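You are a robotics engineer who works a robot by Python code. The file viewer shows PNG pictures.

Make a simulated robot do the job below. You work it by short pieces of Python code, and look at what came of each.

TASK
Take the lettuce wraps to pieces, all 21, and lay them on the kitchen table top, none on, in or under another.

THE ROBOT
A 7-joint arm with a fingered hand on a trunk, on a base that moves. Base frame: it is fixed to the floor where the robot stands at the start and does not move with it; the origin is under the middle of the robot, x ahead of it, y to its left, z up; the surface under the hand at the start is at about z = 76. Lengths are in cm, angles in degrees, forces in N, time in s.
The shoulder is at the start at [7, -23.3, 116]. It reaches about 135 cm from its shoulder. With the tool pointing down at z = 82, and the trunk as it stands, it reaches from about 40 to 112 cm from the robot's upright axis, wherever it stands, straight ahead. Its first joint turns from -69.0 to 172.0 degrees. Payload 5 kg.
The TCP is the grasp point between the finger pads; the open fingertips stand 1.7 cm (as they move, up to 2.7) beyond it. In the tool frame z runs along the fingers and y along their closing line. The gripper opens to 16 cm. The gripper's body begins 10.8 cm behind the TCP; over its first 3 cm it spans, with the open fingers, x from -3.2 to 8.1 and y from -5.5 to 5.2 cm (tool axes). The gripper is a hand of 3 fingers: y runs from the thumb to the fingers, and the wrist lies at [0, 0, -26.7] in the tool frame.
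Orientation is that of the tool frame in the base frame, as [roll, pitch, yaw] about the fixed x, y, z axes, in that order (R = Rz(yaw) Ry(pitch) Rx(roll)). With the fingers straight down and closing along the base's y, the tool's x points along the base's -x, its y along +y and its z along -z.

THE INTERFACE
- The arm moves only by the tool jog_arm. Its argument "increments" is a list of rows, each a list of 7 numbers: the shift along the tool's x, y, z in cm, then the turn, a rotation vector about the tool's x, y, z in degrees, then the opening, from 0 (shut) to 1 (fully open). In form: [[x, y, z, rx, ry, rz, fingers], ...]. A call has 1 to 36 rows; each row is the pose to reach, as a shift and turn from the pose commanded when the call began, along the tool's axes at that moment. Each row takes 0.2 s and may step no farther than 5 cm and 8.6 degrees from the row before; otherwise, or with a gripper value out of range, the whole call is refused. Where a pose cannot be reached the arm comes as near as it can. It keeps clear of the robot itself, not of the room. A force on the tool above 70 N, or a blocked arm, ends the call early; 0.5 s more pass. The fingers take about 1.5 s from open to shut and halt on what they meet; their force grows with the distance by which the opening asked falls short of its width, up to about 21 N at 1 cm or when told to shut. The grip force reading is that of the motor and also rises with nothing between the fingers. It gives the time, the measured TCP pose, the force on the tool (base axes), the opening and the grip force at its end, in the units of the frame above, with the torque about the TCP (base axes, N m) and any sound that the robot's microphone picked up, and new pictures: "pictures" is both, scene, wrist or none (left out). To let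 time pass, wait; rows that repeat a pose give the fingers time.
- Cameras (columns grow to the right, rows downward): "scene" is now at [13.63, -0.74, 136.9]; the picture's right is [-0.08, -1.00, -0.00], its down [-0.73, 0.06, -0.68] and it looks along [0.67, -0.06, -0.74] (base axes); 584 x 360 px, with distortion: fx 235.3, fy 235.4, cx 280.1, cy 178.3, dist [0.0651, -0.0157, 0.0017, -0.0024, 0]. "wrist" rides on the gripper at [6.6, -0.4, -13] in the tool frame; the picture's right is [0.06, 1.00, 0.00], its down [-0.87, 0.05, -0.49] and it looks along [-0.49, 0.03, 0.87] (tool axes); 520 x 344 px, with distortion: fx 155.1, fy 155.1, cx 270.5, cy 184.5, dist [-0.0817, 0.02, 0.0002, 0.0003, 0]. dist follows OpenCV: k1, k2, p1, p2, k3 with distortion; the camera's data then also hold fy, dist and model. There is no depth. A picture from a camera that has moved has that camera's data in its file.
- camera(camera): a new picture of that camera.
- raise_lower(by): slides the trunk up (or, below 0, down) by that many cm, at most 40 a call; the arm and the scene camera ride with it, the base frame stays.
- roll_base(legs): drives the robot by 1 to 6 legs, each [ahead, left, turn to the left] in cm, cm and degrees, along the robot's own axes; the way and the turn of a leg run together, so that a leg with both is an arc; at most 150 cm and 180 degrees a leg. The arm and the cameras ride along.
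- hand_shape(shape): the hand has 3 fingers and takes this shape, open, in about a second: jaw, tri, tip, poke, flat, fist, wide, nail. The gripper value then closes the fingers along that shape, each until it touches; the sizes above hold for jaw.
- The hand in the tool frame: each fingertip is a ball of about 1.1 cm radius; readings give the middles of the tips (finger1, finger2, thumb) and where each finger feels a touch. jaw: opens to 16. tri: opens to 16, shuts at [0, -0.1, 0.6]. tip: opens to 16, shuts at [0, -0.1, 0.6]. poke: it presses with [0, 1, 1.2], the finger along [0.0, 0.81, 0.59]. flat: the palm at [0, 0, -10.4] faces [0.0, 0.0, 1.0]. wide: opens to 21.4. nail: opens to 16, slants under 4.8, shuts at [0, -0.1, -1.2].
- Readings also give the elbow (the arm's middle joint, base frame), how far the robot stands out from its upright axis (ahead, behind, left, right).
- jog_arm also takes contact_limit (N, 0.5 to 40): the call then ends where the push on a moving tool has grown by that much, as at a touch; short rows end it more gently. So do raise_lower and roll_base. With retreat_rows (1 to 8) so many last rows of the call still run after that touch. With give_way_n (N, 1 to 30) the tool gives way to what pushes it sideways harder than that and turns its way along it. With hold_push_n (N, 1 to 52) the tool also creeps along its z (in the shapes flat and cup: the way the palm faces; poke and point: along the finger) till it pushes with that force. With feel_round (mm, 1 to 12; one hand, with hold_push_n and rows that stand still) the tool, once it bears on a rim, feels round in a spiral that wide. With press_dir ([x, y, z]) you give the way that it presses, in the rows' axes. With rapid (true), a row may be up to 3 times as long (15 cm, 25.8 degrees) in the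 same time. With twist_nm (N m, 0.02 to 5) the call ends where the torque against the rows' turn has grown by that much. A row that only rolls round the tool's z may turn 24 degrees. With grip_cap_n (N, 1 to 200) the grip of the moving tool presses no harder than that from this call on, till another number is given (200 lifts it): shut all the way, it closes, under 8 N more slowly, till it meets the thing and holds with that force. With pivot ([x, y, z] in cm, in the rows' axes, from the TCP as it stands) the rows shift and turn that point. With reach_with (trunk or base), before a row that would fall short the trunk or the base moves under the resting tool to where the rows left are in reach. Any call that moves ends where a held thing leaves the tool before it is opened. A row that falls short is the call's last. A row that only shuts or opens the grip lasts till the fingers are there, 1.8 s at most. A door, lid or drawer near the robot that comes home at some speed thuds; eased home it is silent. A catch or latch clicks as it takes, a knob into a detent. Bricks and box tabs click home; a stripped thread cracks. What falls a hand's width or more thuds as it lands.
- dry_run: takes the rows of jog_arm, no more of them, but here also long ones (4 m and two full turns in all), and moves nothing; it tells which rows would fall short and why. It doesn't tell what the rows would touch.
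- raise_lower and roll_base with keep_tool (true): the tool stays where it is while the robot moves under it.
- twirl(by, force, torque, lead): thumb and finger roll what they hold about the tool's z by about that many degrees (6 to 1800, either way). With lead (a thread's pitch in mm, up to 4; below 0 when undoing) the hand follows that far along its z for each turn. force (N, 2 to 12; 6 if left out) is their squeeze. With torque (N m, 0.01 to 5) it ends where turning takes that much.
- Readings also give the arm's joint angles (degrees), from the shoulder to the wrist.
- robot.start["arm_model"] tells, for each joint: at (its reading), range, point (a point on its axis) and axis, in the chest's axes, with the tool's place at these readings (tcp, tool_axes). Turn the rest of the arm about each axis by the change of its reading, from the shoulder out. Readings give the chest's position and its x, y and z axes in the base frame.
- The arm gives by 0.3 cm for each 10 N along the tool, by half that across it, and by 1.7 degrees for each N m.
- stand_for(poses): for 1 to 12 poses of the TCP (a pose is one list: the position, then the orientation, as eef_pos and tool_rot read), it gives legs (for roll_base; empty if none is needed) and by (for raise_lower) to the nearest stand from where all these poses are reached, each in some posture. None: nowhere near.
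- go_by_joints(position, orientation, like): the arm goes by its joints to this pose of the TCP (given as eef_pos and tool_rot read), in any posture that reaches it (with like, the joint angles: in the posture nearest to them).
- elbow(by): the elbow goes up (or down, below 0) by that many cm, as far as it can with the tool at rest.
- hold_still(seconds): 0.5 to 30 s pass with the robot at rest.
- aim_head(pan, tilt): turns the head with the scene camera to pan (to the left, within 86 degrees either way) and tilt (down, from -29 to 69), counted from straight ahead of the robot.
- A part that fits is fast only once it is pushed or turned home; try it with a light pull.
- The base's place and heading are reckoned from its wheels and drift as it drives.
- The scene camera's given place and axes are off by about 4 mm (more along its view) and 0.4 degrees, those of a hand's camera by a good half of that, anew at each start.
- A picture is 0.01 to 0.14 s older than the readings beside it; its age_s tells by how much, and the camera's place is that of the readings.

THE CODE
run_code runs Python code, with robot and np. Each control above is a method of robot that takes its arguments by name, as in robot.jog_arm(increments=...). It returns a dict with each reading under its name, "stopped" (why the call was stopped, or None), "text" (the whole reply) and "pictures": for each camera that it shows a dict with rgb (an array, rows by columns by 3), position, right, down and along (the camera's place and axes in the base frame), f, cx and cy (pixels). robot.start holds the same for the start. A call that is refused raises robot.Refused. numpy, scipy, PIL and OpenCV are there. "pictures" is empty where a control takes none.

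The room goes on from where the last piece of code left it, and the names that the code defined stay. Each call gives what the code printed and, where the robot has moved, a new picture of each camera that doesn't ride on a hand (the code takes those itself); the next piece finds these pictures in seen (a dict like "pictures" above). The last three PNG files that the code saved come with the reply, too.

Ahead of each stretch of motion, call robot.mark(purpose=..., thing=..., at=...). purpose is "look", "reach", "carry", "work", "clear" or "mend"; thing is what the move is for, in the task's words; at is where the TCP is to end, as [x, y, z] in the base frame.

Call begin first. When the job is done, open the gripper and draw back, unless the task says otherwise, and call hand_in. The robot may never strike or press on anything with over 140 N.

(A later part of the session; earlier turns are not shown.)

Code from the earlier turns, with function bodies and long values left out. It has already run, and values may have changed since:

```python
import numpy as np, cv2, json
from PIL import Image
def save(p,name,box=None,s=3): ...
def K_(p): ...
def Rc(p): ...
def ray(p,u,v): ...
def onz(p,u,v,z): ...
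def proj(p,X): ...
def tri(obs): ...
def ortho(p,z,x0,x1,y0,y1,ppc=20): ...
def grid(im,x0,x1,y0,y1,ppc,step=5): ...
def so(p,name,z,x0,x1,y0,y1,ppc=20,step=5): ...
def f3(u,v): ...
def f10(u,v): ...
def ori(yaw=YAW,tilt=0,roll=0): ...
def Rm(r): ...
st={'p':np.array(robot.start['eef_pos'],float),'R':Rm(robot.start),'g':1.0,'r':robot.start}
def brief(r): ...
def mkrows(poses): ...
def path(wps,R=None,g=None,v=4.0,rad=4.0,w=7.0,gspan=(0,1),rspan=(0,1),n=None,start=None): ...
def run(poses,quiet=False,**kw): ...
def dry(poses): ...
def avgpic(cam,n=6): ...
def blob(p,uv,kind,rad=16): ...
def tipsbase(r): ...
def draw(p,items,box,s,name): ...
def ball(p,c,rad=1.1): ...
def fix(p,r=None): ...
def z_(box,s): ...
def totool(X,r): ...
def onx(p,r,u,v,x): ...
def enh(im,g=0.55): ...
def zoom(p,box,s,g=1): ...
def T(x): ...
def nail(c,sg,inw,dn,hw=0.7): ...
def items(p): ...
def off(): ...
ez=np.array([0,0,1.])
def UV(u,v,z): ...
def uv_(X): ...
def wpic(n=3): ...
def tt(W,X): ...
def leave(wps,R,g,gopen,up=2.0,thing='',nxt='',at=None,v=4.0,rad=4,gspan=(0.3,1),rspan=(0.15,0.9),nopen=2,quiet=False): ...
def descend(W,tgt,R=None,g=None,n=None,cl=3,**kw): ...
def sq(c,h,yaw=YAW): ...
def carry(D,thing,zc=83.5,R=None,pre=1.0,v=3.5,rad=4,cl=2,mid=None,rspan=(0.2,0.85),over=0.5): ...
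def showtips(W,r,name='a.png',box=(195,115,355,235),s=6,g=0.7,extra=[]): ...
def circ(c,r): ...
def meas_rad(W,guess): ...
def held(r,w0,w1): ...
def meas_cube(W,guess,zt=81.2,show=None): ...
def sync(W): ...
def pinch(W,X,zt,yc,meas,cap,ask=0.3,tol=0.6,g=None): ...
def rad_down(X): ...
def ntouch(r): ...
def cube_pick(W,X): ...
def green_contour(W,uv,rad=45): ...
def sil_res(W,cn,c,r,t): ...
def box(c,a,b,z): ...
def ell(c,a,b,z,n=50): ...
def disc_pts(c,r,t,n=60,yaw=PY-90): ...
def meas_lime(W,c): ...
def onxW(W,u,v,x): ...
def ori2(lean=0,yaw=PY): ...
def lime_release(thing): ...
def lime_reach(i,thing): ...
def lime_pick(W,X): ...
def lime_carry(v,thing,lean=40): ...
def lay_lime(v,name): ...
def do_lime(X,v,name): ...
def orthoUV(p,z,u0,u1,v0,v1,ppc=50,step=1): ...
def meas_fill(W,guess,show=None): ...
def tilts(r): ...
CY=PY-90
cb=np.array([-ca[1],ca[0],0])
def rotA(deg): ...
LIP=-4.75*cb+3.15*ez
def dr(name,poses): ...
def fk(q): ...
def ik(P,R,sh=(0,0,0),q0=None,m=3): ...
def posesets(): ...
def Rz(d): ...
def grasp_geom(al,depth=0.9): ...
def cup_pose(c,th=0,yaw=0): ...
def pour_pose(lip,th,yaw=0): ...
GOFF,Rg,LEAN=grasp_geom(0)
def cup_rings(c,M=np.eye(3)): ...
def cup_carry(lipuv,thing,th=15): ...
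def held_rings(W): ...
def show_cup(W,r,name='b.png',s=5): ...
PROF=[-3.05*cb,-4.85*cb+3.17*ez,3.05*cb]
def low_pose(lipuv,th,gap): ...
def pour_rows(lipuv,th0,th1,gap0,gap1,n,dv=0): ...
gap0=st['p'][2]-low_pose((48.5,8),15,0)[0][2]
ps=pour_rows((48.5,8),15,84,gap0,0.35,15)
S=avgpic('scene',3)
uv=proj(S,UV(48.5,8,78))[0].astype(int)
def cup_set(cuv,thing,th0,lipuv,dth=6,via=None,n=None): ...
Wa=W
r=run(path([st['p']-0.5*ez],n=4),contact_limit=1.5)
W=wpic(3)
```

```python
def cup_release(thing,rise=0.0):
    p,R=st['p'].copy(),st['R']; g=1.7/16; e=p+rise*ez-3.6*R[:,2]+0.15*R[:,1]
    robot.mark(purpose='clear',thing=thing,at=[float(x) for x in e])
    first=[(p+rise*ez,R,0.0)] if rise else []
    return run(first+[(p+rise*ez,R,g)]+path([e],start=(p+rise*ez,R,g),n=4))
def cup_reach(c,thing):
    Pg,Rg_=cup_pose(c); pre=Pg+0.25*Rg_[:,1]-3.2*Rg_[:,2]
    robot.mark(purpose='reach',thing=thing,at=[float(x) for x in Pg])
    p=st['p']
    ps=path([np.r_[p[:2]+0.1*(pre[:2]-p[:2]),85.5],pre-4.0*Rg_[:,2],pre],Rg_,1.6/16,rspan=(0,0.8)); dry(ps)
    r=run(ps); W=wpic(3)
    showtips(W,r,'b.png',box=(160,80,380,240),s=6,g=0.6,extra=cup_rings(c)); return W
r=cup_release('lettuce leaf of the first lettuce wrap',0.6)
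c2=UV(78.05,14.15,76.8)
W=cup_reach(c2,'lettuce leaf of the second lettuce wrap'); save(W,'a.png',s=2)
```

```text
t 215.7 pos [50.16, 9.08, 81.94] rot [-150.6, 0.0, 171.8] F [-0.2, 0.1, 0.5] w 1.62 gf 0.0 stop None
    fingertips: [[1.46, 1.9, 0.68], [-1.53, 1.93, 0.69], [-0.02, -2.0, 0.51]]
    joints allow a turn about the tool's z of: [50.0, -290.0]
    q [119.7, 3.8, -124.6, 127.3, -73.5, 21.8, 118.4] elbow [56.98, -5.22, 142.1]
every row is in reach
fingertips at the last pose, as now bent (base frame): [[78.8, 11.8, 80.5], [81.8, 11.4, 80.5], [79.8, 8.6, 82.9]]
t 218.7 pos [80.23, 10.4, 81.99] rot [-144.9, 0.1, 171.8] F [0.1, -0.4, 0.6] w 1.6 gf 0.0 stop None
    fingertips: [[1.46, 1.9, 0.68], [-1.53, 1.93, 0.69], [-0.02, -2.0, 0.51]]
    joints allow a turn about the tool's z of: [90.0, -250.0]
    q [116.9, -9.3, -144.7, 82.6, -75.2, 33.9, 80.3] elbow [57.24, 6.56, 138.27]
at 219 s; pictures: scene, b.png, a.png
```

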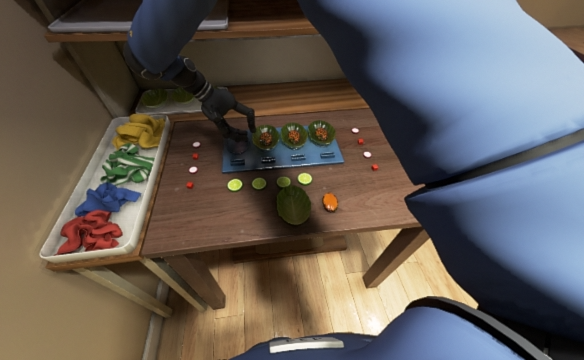

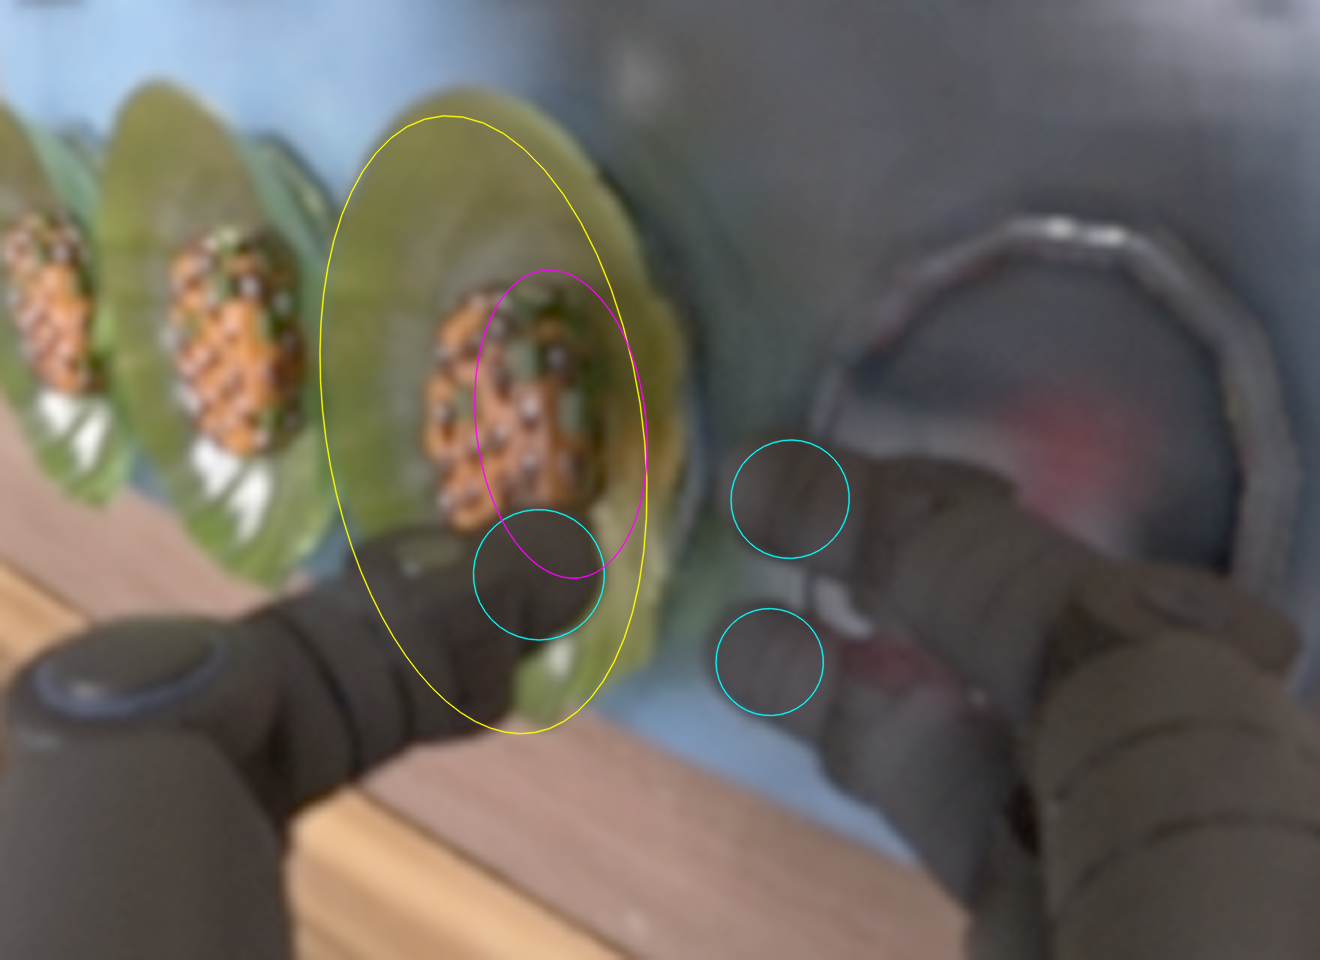

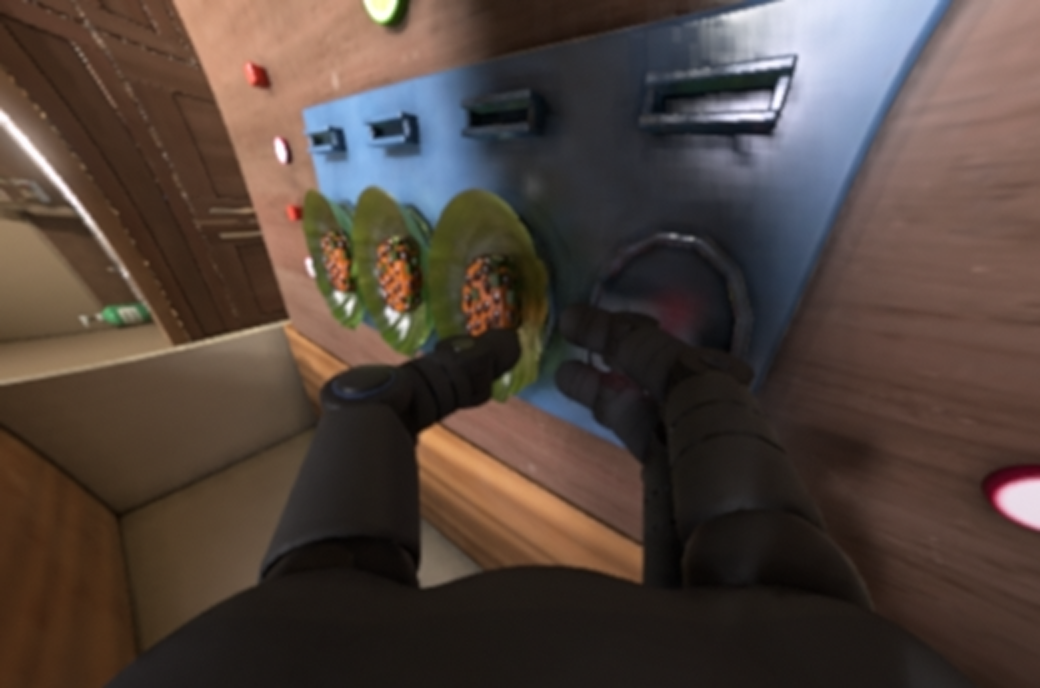

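```python
def cup_pinch(c):
    Pg,Rg_=cup_pose(c)
    r=run(path([Pg+0.15*Rg_[:,1]],n=5),contact_limit=2.5)
    assert r['stopped'] is None
    r=run([(st['p'].copy(),st['R'],0.0)]*2,grip_cap_n=10); tilts(r)
    assert ntouch(r)==3 and r['grip_force']>6
    return r
def pour(lipuv,thing,th1=82):
    gap0=st['p'][2]-low_pose(lipuv,15,0)[0][2]
    ps=pour_rows(lipuv,15,th1,gap0,0.25,15); dry(ps)
    robot.mark(purpose='work',thing=thing,at=[float(x) for x in ps[-1][0]])
    r=run(ps,contact_limit=3); tilts(r)
    W=wpic(3); save(W,'b.png',s=2)
    S=avgpic('scene',3); Image.fromarray(orthoUV(S,77.2,36,96,-45,52,14,5)).save('a.png')
    return r
c2=UV(77.75,14.2,76.8)
dr('set',[(st['p'],st['R']),pour_pose(UV(48.5,32.5,80.6),15),low_pose((48.5,32.5),82,0.3),(cup_pose(UV(48.5,34,76))[0],rotA(6)@Rg)])
r=cup_pinch(c2)
r=cup_carry((48.5,32.5),'filling of the second lettuce wrap'); tilts(r)
assert r['stopped'] is None and ntouch(r)==3
r=pour((48.5,32.5),'filling of the second lettuce wrap')
```

```text
set every row is in reach
t 220.6 pos [79.95, 9.1, 80.29] rot [-145.1, 0.0, 171.7] F [1.3, 0.2, 0.4] w 1.62 gf 0.1 stop stopped in row 5: the force on the tool changed by as much as was asked; the commanded pose now lies on the row's line, as far along as the tool got
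    fingertips: [[1.51, 1.74, 0.62], [-1.53, 1.74, 0.56], [-0.02, -2.0, 0.51]]
    joints allow a turn about the tool's z of: [90.0, -250.0]
    stopped in row 5: the force on the tool changed by as much as was asked; the commanded pose now lies on the row's line, as far along as the tool got
    q [115.7, -8.1, -144.7, 83.6, -74.6, 32.0, 81.3] elbow [58.04, 5.36, 137.03]
Traceback (most recent call last):
  File "code66", line 19, in <module>
    r=cup_pinch(c2)
  File "code66", line 5, in cup_pinch
    assert r['stopped'] is None
           ^^^^^^^^^^^^^^^^^^^^
AssertionError
at 221 s; pictures: scene
```

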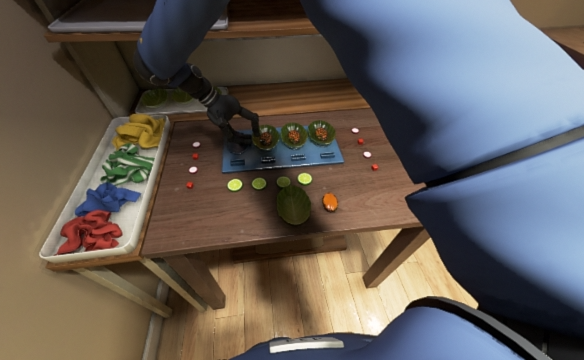

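```python
W=wpic(4); print(uv_(W['tcp']),uv_(np.array(st['r']['eef_pos'])))
showtips(W,st['r'],'b.png',box=(160,80,400,240),s=6,g=0.5,extra=cup_rings(c2))
S=avgpic('scene',4); uv=proj(S,st['p'])[0].astype(int); Image.fromarray(zoom(S,(uv[0]-40,uv[1]-30,uv[0]+40,uv[1]+30),12,0.6)).save('a.png')
```

```text
[78.03 19.22 80.19] [78.15 19.19 80.29]
at 221 s; pictures: b.png, a.png
```

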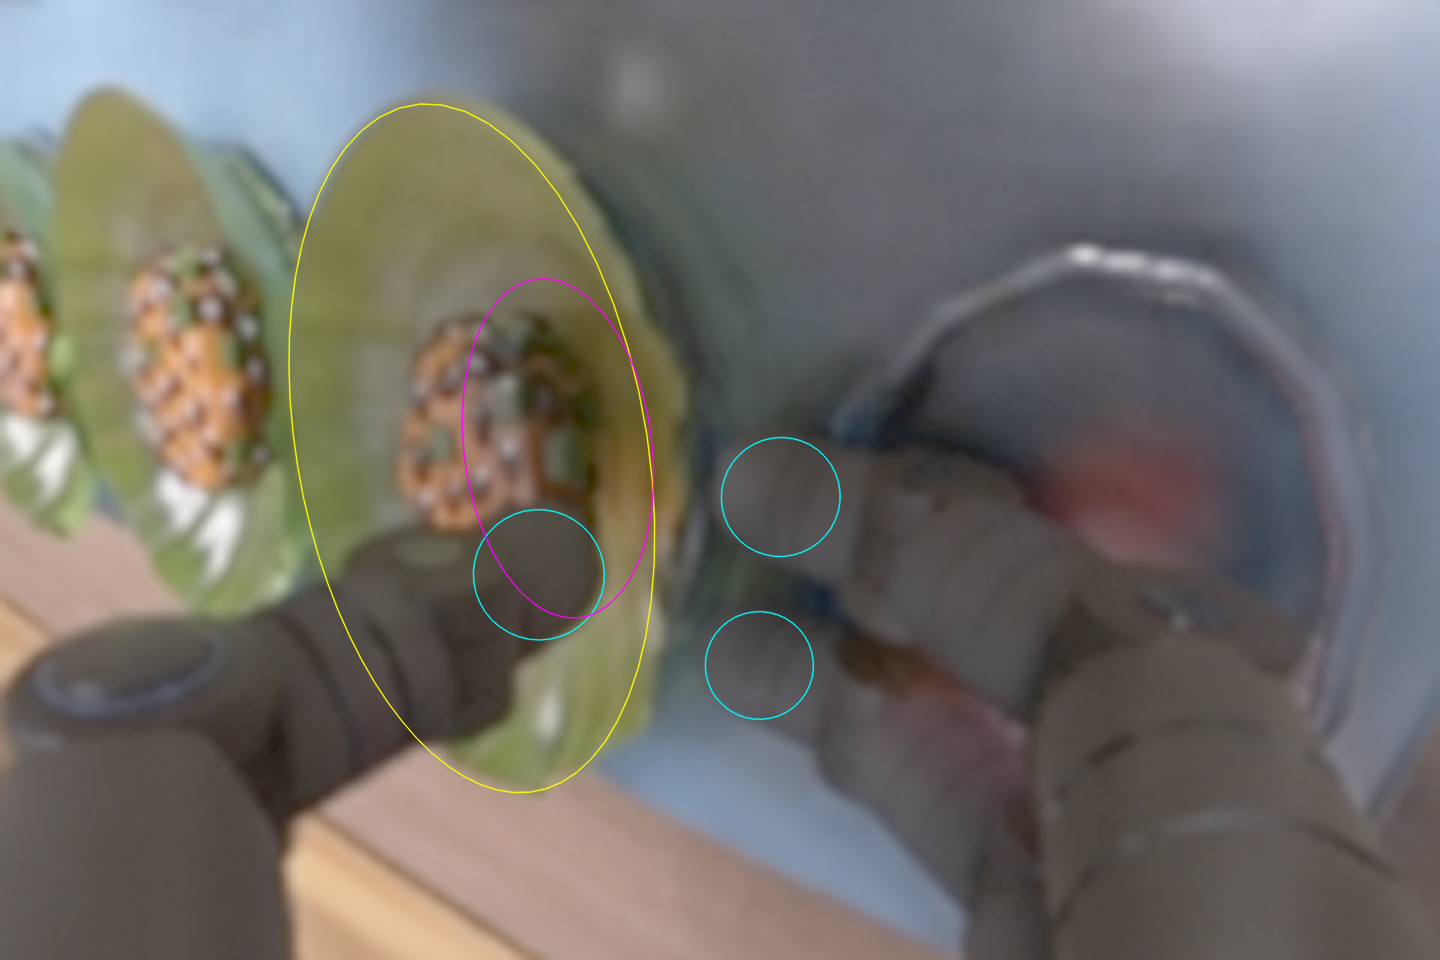

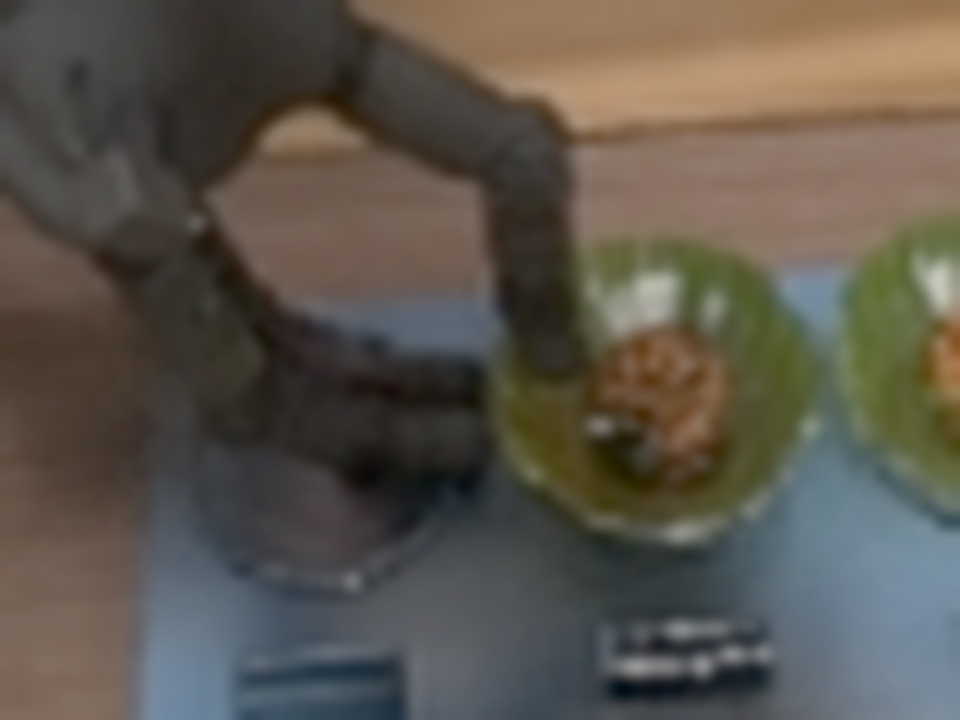

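```python
Rg=rotA(-25)@ori(CY); GOFF=4.72*cb+3.05*ez
Pg,_=cup_pose(c2); print(uv_(Pg))
robot.mark(purpose='mend',thing='lettuce leaf of the second lettuce wrap',at=[float(x) for x in Pg])
r=run(path([Pg],Rg,1.15/16,n=5,gspan=(0,0.4),rspan=(0,0.7)),contact_limit=2.5)
r=run([(st['p'].copy(),st['R'],0.0)]*2,grip_cap_n=10); tilts(r)
W=wpic(3); print(uv_(W['tcp']))
showtips(W,r,'b.png',box=(160,80,400,240),s=5,g=0.5,extra=cup_rings(c2))
```

```text
[77.83 18.92 79.85]
t 222.0 pos [79.29, 8.9, 79.74] rot [-154.5, -0.1, 171.8] F [0.4, 0.6, 1.1] w 1.15 gf 0.1 stop None
    fingertips: [[1.52, 1.58, 0.64], [-1.49, 1.61, 0.59], [-0.04, -1.74, 0.49]]
    touch: [-, [-1.52, 2.51, 1.11], -]
    joints allow a turn about the tool's z of: [90.0, -260.0]
    q [117.0, -0.2, -140.2, 89.6, -68.6, 27.7, 84.7] elbow [58.03, -2.35, 138.8]
t 223.4 pos [79.29, 8.9, 79.7] rot [-154.5, -0.2, 171.8] F [-0.1, -0.1, -0.4] w 0.01 gf 10.1 stop None
    mean force: [0.11, 0.25, 0.2]
    fingertips: [[1.53, 1.02, 0.64], [-1.47, 0.98, 0.54], [0.07, -0.92, 0.46]]
    touch: [[1.51, 0.16, 0.58], [-1.54, 0.11, 0.58], [0.01, -0.14, 0.43]]
    joints allow a turn about the tool's z of: [90.0, -260.0]
    q [117.0, -0.2, -140.2, 89.6, -68.6, 27.7, 84.6] elbow [58.03, -2.35, 138.8]
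tilts [(-4, np.float64(0.86)), (3, np.float64(0.87)), (-2, np.float64(0.78))]
[77.53 18.84 79.83]
at 223 s; pictures: scene, b.png
```

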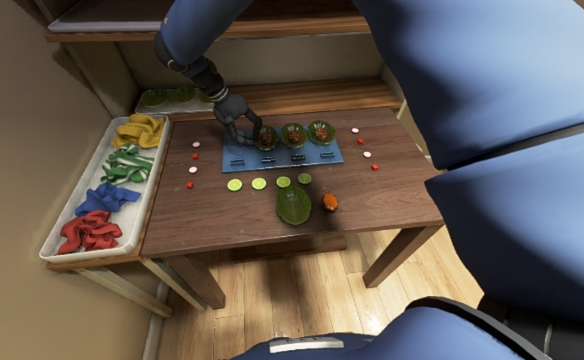

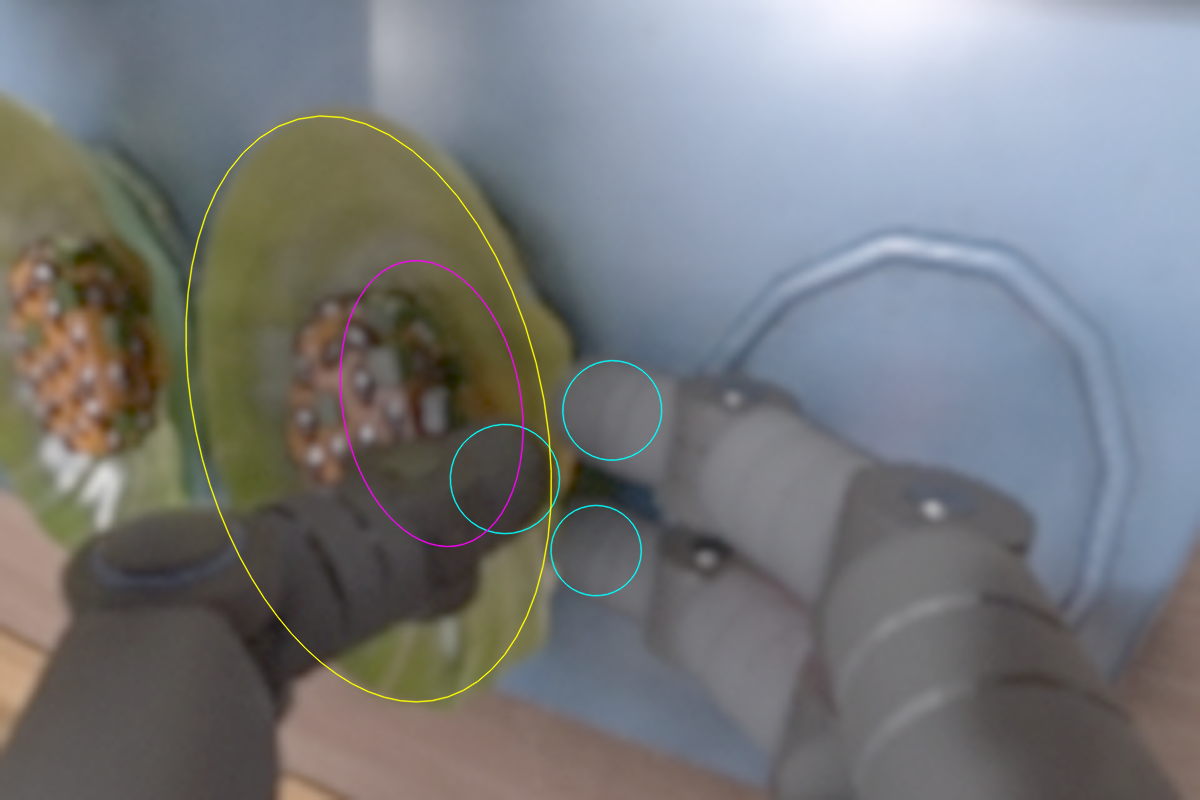

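```python
GOFF=4.65*cb+2.8*ez
def cup_carry(lipuv,thing,th=8):
    lip=UV(*lipuv,81.6); Pe,Re=pour_pose(lip,th)
    robot.mark(purpose='carry',thing=thing,at=[float(x) for x in pour_pose(UV(*lipuv,76.5),76)[0]])
    p=st['p']; z=p[2]+6.0
    ps=path([np.r_[p[:2],z],np.r_[Pe[:2]+0.15*(p[:2]-Pe[:2]),z],Pe],Re,rad=2.5,v=3.0,rspan=(0.3,0.95))
    dry(ps)
    return run(ps)
def pour_rows(lipuv,th0,th1,gap0,gap1,n):
    out=[]
    for k in range(1,n+1):
        s=k/n; s=0.4*s+0.6*np.sin(s*np.pi/2)**1.5; th=th0+(th1-th0)*s
        gap=gap1+(gap0-gap1)*max(0,1-s/0.78)**1.2
        P,R=low_pose(lipuv,th,gap); out.append((P,R,0.0))
    return out
def pour(lipuv,thing,th1=75,th0=8):
    gap0=st['p'][2]-low_pose(lipuv,th0,0)[0][2]
    ps=pour_rows(lipuv,th0,th1,gap0,0.2,15); dry(ps)
    robot.mark(purpose='work',thing=thing,at=[float(x) for x in ps[-1][0]])
    r=run(ps,contact_limit=3); tilts(r)
    W=wpic(3); save(W,'b.png',s=2)
    S=avgpic('scene',3); Image.fromarray(orthoUV(S,77.2,36,96,-45,52,14,5)).save('a.png')
    return r
r=cup_carry((48.5,32.5),'filling of the second lettuce wrap'); tilts(r)
assert r['stopped'] is None and ntouch(r)==3
W=wpic(2); show_cup(W,r,'c.png',s=4)
r=pour((48.5,32.5),'filling of the second lettuce wrap')
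```

```text
every row is in reach
fingertips at the last pose, as now bent (base frame): [[51.9, 36.3, 81.5], [54.9, 35.8, 81.5], [53.2, 34.2, 82.3]]
t 228.1 pos [53.29, 35.36, 82.34] rot [-162.7, 0.0, 171.8] F [0.6, -0.6, -0.5] w 0.01 gf 9.9 stop None
    fingertips: [[1.53, 1.02, 0.64], [-1.47, 0.98, 0.54], [0.07, -0.92, 0.46]]
    touch: [[1.52, 0.19, 0.59], [-1.47, 0.18, 0.51], [-0.02, -0.09, 0.4]]
    joints allow a turn about the tool's z of: [50.0, -140.0]
    q [118.4, -11.1, -116.1, 107.2, -67.8, 27.2, 120.0] elbow [55.53, 9.2, 140.31]
tilts [(-3, np.float64(0.83)), (-2, np.float64(0.8)), (-4, np.float64(0.84))]
every row is in reach
fingertips at the last pose, as now bent (base frame): [[51.0, 30.1, 85.5], [54.0, 29.7, 85.5], [52.3, 28.5, 84.1]]
t 232.0 pos [52.54, 28.74, 85.16] rot [130.3, -0.2, 171.7] F [0.2, 0.5, 0.1] w 0.01 gf 9.8 stop None
    fingertips: [[1.53, 1.02, 0.64], [-1.47, 0.98, 0.54], [0.07, -0.92, 0.46]]
    touch: [[1.47, 0.2, 0.59], [-1.59, 0.25, 0.62], [0.01, -0.13, 0.5]]
    joints allow a turn about the tool's z of: [80.0, -260.0]
    q [98.4, 40.7, -112.2, 137.5, -23.9, -14.9, 92.2] elbow [51.8, -38.99, 121.27]
tilts [(-3, np.float64(0.82)), (6, np.float64(0.74)), (3, np.float64(0.79))]
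at 232 s; pictures: scene, c.png, b.png, a.png
```

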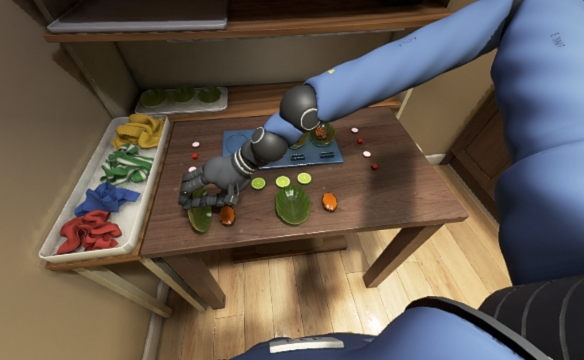

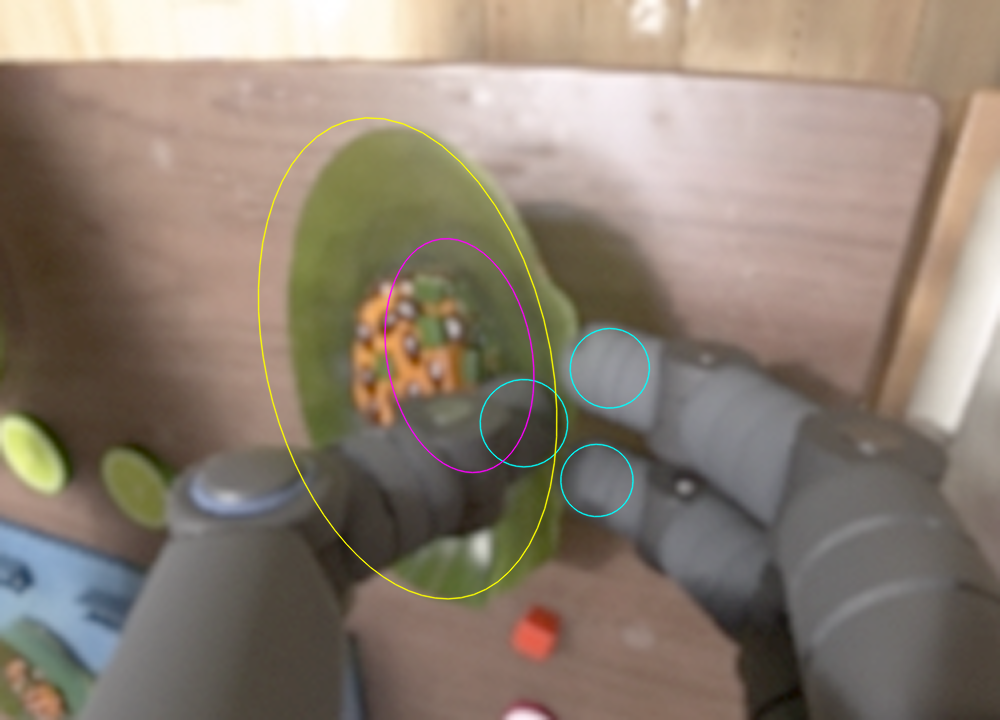

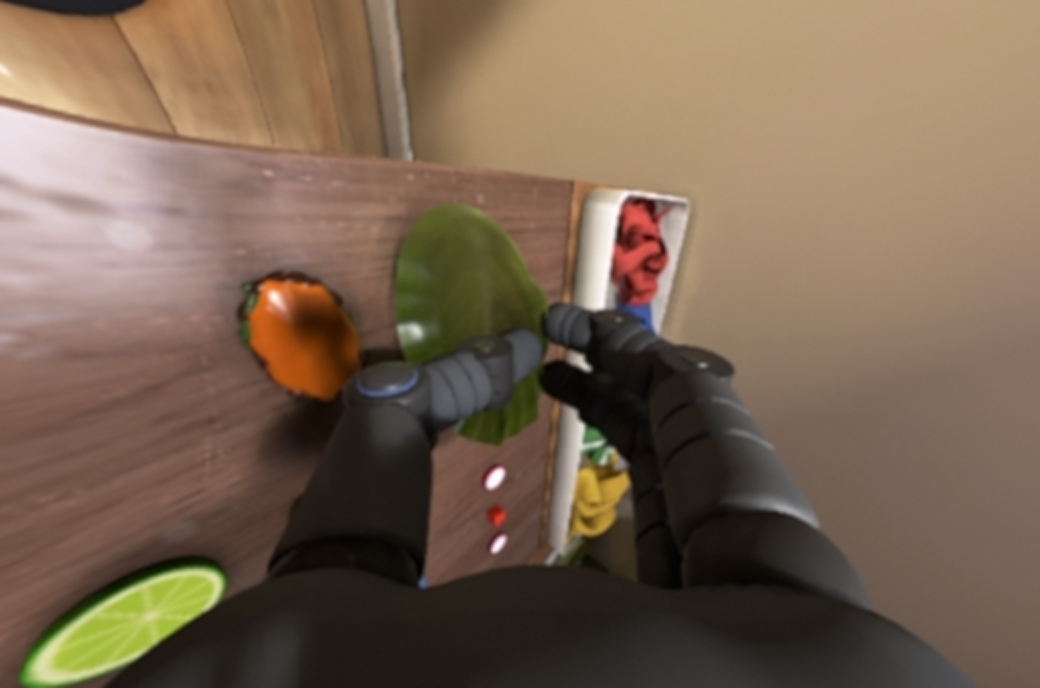

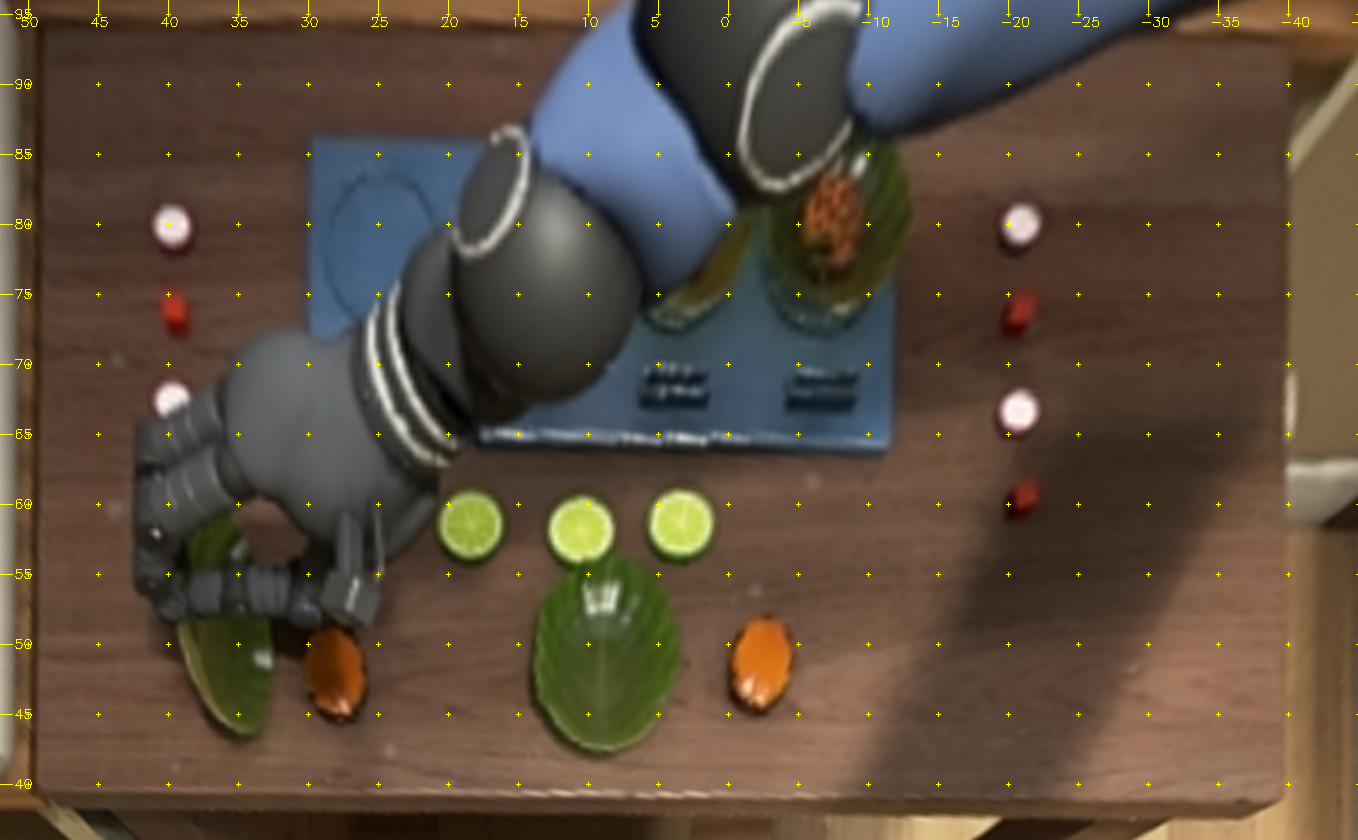

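```python
def cup_set(cuv,thing,th0,dth=0,lift=0.0,n=13):
    c=UV(*cuv,76.0); Pe,_=cup_pose(c)
    robot.mark(purpose='carry',thing=thing,at=[float(x) for x in Pe])
    p0=st['p'].copy(); out=[]
    z0=p0[2]-low_pose((0,0),th0-dth,0)[0][2]
    for k in range(1,n+1):
        s=k/n; s=0.4*s+0.6*(3*s*s-2*s**3); th=th0+(dth-th0)*s
        z=low_pose((0,0),th-dth,0)[0][2]+z0+(0.9-z0)*s+(0.6+lift)*np.sin(np.pi*s)**0.7
        out.append((np.r_[p0[:2]+(Pe[:2]-p0[:2])*s,z],rotA(th)@Rg,0.0))
    t=robot.dry_run(increments=mkrows(out))['text'].split('\n')[0]; print(t); assert t.startswith('every')
    r=run(out)
    assert r['stopped'] is None
    return run(path([Pe-0.1*ez],n=3),contact_limit=2)
r=cup_set((48.3,37.2),'lettuce leaf of the second lettuce wrap',75); tilts(r)
W=wpic(2); show_cup(W,r,'c.png',s=4)
```

```text
every row is in reach
t 235.2 pos [53.08, 35.45, 79.46] rot [-154.6, -0.3, 171.6] F [0.6, 0.3, 0.1] w 0.01 gf 10.0 stop None
    fingertips: [[1.53, 1.02, 0.64], [-1.47, 0.98, 0.54], [0.07, -0.92, 0.46]]
    touch: [[1.47, 0.17, 0.49], [-1.42, 0.17, 0.54], [0.04, -0.1, 0.46]]
    joints allow a turn about the tool's z of: [50.0, -80.0]
    q [116.6, -17.5, -119.8, 101.5, -71.7, 31.5, 117.1] elbow [55.0, 15.45, 137.84]
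t 236.4 pos [53.09, 35.33, 78.62] rot [-154.8, 0.0, 171.7] F [0.9, 0.2, 0.4] w 0.01 gf 9.8 stop None
    fingertips: [[1.45, 0.92, 0.67], [-1.47, 0.98, 0.54], [0.01, -0.97, 0.51]]
    touch: [[1.54, 0.04, 0.45], [-1.48, 0.16, 0.64], [-0.03, -0.11, 0.41]]
    joints allow a turn about the tool's z of: [50.0, -80.0]
    q [116.4, -17.9, -120.5, 101.5, -70.9, 31.1, 117.7] elbow [54.77, 15.38, 137.79]
tilts [(-14, np.float64(0.91)), (7, np.float64(0.83)), (-7, np.float64(0.87))]
at 236 s; pictures: scene, c.png
```

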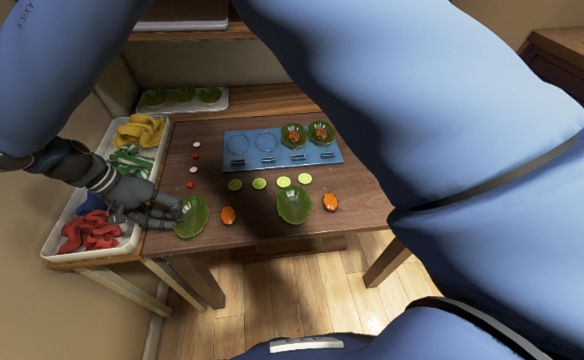

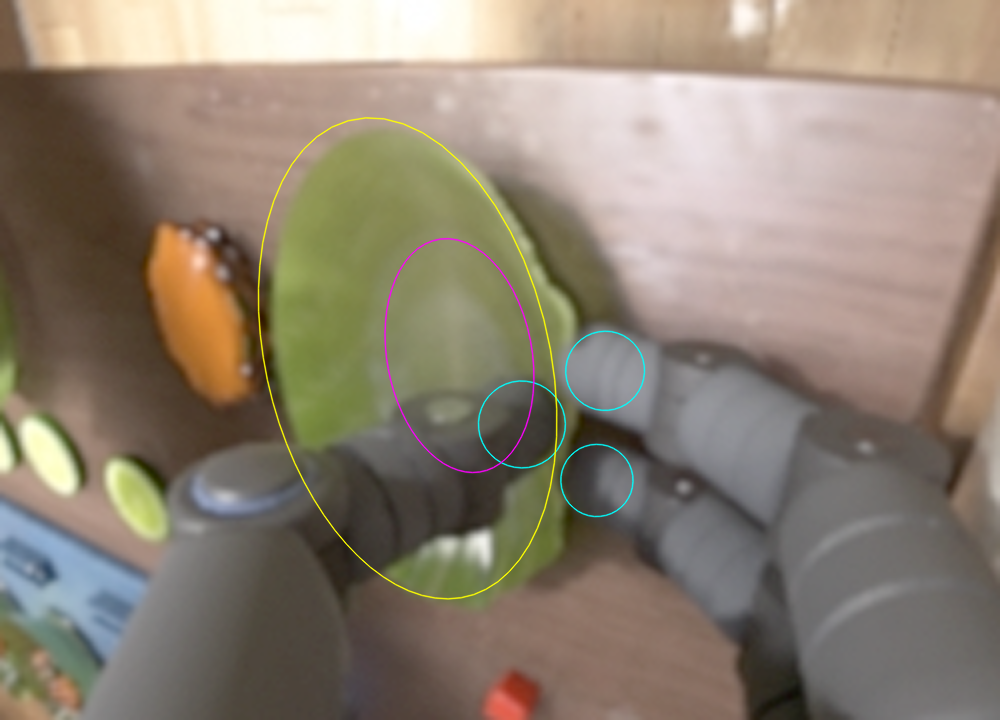

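```python
def cup_release(thing):
    p,R=st['p'].copy(),st['R']; g=1.2/16; e=p-3.6*R[:,2]+0.1*R[:,1]
    robot.mark(purpose='clear',thing=thing,at=[float(x) for x in e])
    return run([(p+0.1*ez,R,g)]+path([e],start=(p+0.1*ez,R,g),n=4))
def pick_pose(c): return c+4.72*cb+3.08*ez
def cup_reach(c,thing):
    Pg=pick_pose(c); pre=Pg-3.0*Rg[:,2]
    robot.mark(purpose='reach',thing=thing,at=[float(x) for x in Pg])
    p=st['p']
    ps=path([np.r_[p[:2]+0.1*(pre[:2]-p[:2]),86],pre-4.0*Rg[:,2],pre],Rg,1.2/16,rspan=(0,0.8)); dry(ps)
    r=run(ps); W=wpic(3); print(uv_(W['tcp']))
    showtips(W,r,'b.png',box=(160,80,380,240),s=6,g=0.6,extra=cup_rings(c)); return W
r=cup_release('lettuce leaf of the second lettuce wrap')
c3=UV(77.55,3.9,76.8)
W=cup_reach(c3,'lettuce leaf of the third lettuce wrap'); save(W,'a.png',s=2)
for lipuv in [(51,-20),(52,-18),(53,-20),(51,-10),(52,-9)]:
    dr(str(lipuv),[pour_pose(UV(*lipuv,81.6),8),low_pose(lipuv,30,1),low_pose(lipuv,50,0.5),low_pose(lipuv,76,0.2)])
for cuv in [(56.5,-9),(66,-31.5),(82,-31.5),(70,-32)]:
    dr(str(cuv),[cup_pose(UV(*cuv,80)),cup_pose(UV(*cuv,76))])
```

```text
t 239.0 pos [53.31, 37.04, 81.6] rot [-154.7, 0.1, 171.6] F [0.7, -0.5, -0.3] w 1.22 gf 0.2 stop None
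    fingertips: [[1.5, 1.59, 0.62], [-1.52, 1.65, 0.52], [0.02, -1.82, 0.52]]
    joints allow a turn about the tool's z of: [60.0, -60.0]
    q [118.4, -18.3, -118.5, 100.1, -72.6, 33.7, 116.2] elbow [53.86, 15.97, 139.33]
every row is in reach
fingertips at the last pose, as now bent (base frame): [[76.7, 1.3, 81.3], [79.7, 0.9, 81.3], [77.8, -1.9, 82.8]]
t 243.5 pos [78.02, -0.13, 82.42] rot [-154.7, 0.1, 171.6] F [-0.3, -0.2, -0.4] w 1.22 gf 0.1 stop None
    fingertips: [[1.5, 1.59, 0.62], [-1.52, 1.65, 0.52], [0.02, -1.82, 0.52]]
    joints allow a turn about the tool's z of: [90.0, -250.0]
    q [119.8, 8.8, -140.0, 96.0, -70.7, 23.5, 81.3] elbow [57.24, -10.99, 141.15]
[77.49  9.83 82.5 ]
(51, -20) every row is in reach
(52, -18) every row is in reach
(53, -20) every row is in reach
(51, -10) every row is in reach
(52, -9) every row is in reach
(56.5, -9) every row is in reach
(66, -31.5) every row is in reach
(82, -31.5) every row is in reach
(70, -32) every row is in reach
at 243 s; pictures: scene, b.png, a.png
```

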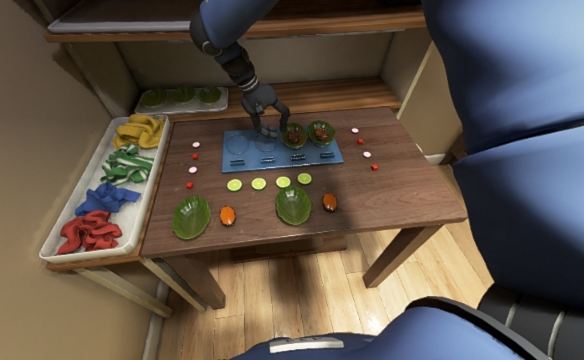

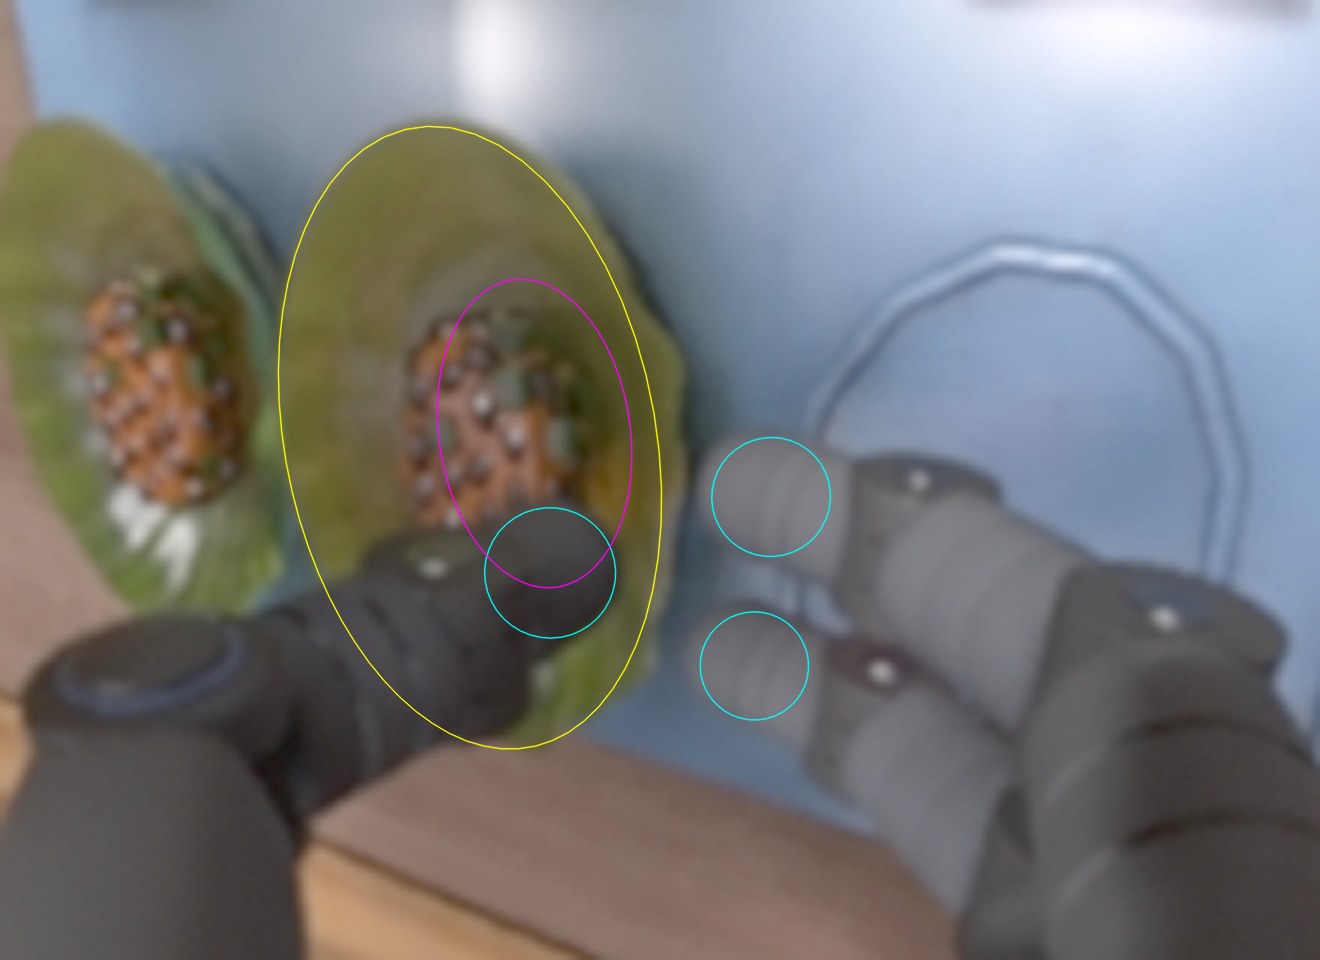

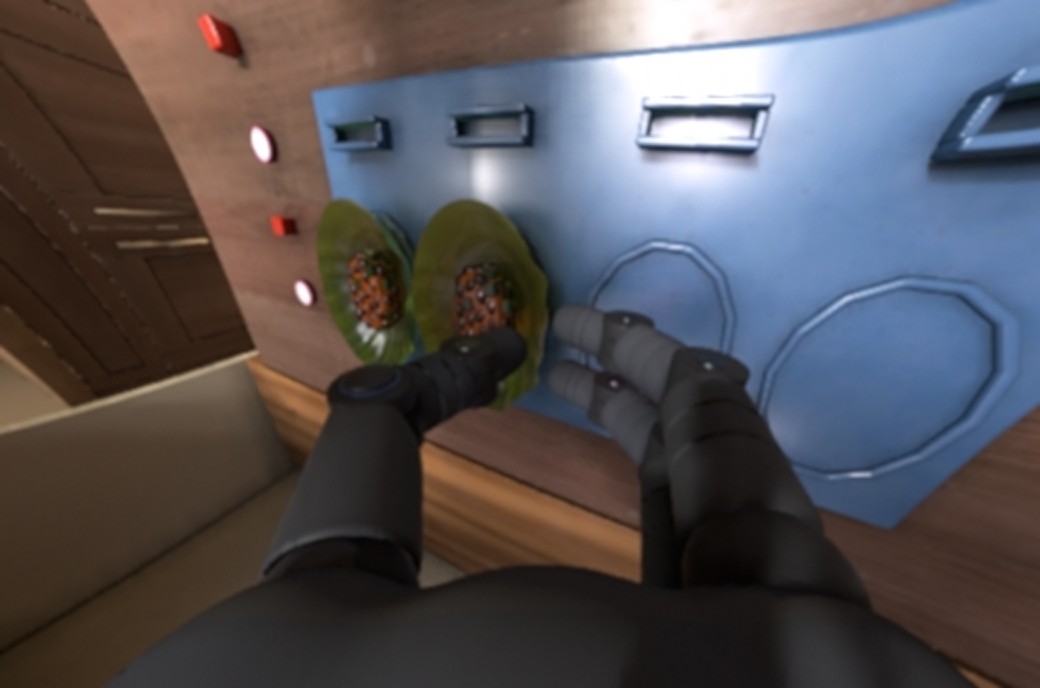

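```python
def cup_pinch(c):
    r=run(path([pick_pose(c)],n=5),contact_limit=2.5)
    assert r['eef_pos'][2]<80.05
    r=run([(st['p'].copy(),st['R'],0.0)]*2,grip_cap_n=10); tilts(r)
    assert ntouch(r)==3 and r['grip_force']>6
    return r
r=cup_pinch(c3)
r=cup_carry((51,-20.5),'filling of the third lettuce wrap'); tilts(r)
assert r['stopped'] is None and ntouch(r)==3
W=wpic(2); show_cup(W,r,'c.png',s=4)
r=pour((51,-20.5),'filling of the third lettuce wrap')
```

```text
t 245.2 pos [77.67, -1.29, 79.87] rot [-154.7, 0.1, 171.6] F [0.1, 0.2, 0.6] w 1.22 gf 0.2 stop None
    fingertips: [[1.5, 1.59, 0.62], [-1.52, 1.65, 0.52], [0.02, -1.82, 0.52]]
    joints allow a turn about the tool's z of: [90.0, -250.0]
    q [117.9, 9.7, -140.5, 96.4, -69.9, 21.2, 81.8] elbow [57.62, -11.93, 139.57]
t 246.5 pos [77.67, -1.31, 79.85] rot [-154.8, 0.1, 171.7] F [0.2, 0.2, -0.2] w 0.08 gf 9.8 stop None
    mean force: [0.26, 0.26, 0.14]
    fingertips: [[1.52, 1.09, 0.64], [-1.46, 1.03, 0.61], [0.03, -1.01, 0.36]]
    touch: [[1.52, 0.22, 0.61], [-1.46, 0.19, 0.58], [-0.02, -0.09, 0.38]]
    joints allow a turn about the tool's z of: [90.0, -250.0]
    q [117.9, 9.7, -140.5, 96.4, -69.8, 21.2, 81.9] elbow [57.62, -11.93, 139.57]
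tilts [(-2, np.float64(0.87)), (-2, np.float64(0.84)), (1, np.float64(0.92))]
every row is in reach
fingertips at the last pose, as now bent (base frame): [[47.7, -16.5, 81.7], [50.7, -17.0, 81.7], [48.9, -18.7, 82.5]]
t 250.7 pos [49.08, -17.63, 82.7] rot [-162.6, -0.3, 171.6] F [0.3, 0.4, -0.4] w 0.0 gf 10.1 stop None
    fingertips: [[1.47, 0.99, 0.58], [-1.45, 0.98, 0.63], [-0.02, -1.0, 0.56]]
    touch: [[1.53, 0.16, 0.57], [-1.45, 0.17, 0.71], [0.03, -0.15, 0.44]]
    joints allow a turn about the tool's z of: [80.0, -260.0]
    q [130.9, 41.3, -141.8, 140.2, -71.6, 4.9, 93.2] elbow [41.84, -40.16, 142.46]
tilts [(-1, np.float64(0.83)), (6, np.float64(0.81)), (-8, np.float64(0.86))]
every row is in reach
fingertips at the last pose, as now bent (base frame): [[46.8, -22.8, 85.7], [49.8, -23.2, 85.7], [48.1, -24.4, 84.2]]
t 254.5 pos [48.14, -24.23, 85.36] rot [130.0, 0.0, 171.8] F [0.0, -0.4, -0.5] w 0.08 gf 10.6 stop None
    fingertips: [[1.58, 1.06, 0.65], [-1.54, 1.02, 0.48], [-0.02, -1.0, 0.56]]
    touch: [[1.47, 0.18, 0.63], [-1.47, 0.16, 0.5], [0.02, -0.08, 0.4]]
    joints allow a turn about the tool's z of: [130.0, -210.0]
    q [124.5, 102.3, -125.0, 124.3, -63.0, 34.5, 40.5] elbow [0.71, -60.21, 109.37]
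tilts [(-1, np.float64(0.89)), (1, np.float64(0.86)), (-10, np.float64(0.93))]
at 255 s; pictures: scene, c.png, b.png, a.png
```

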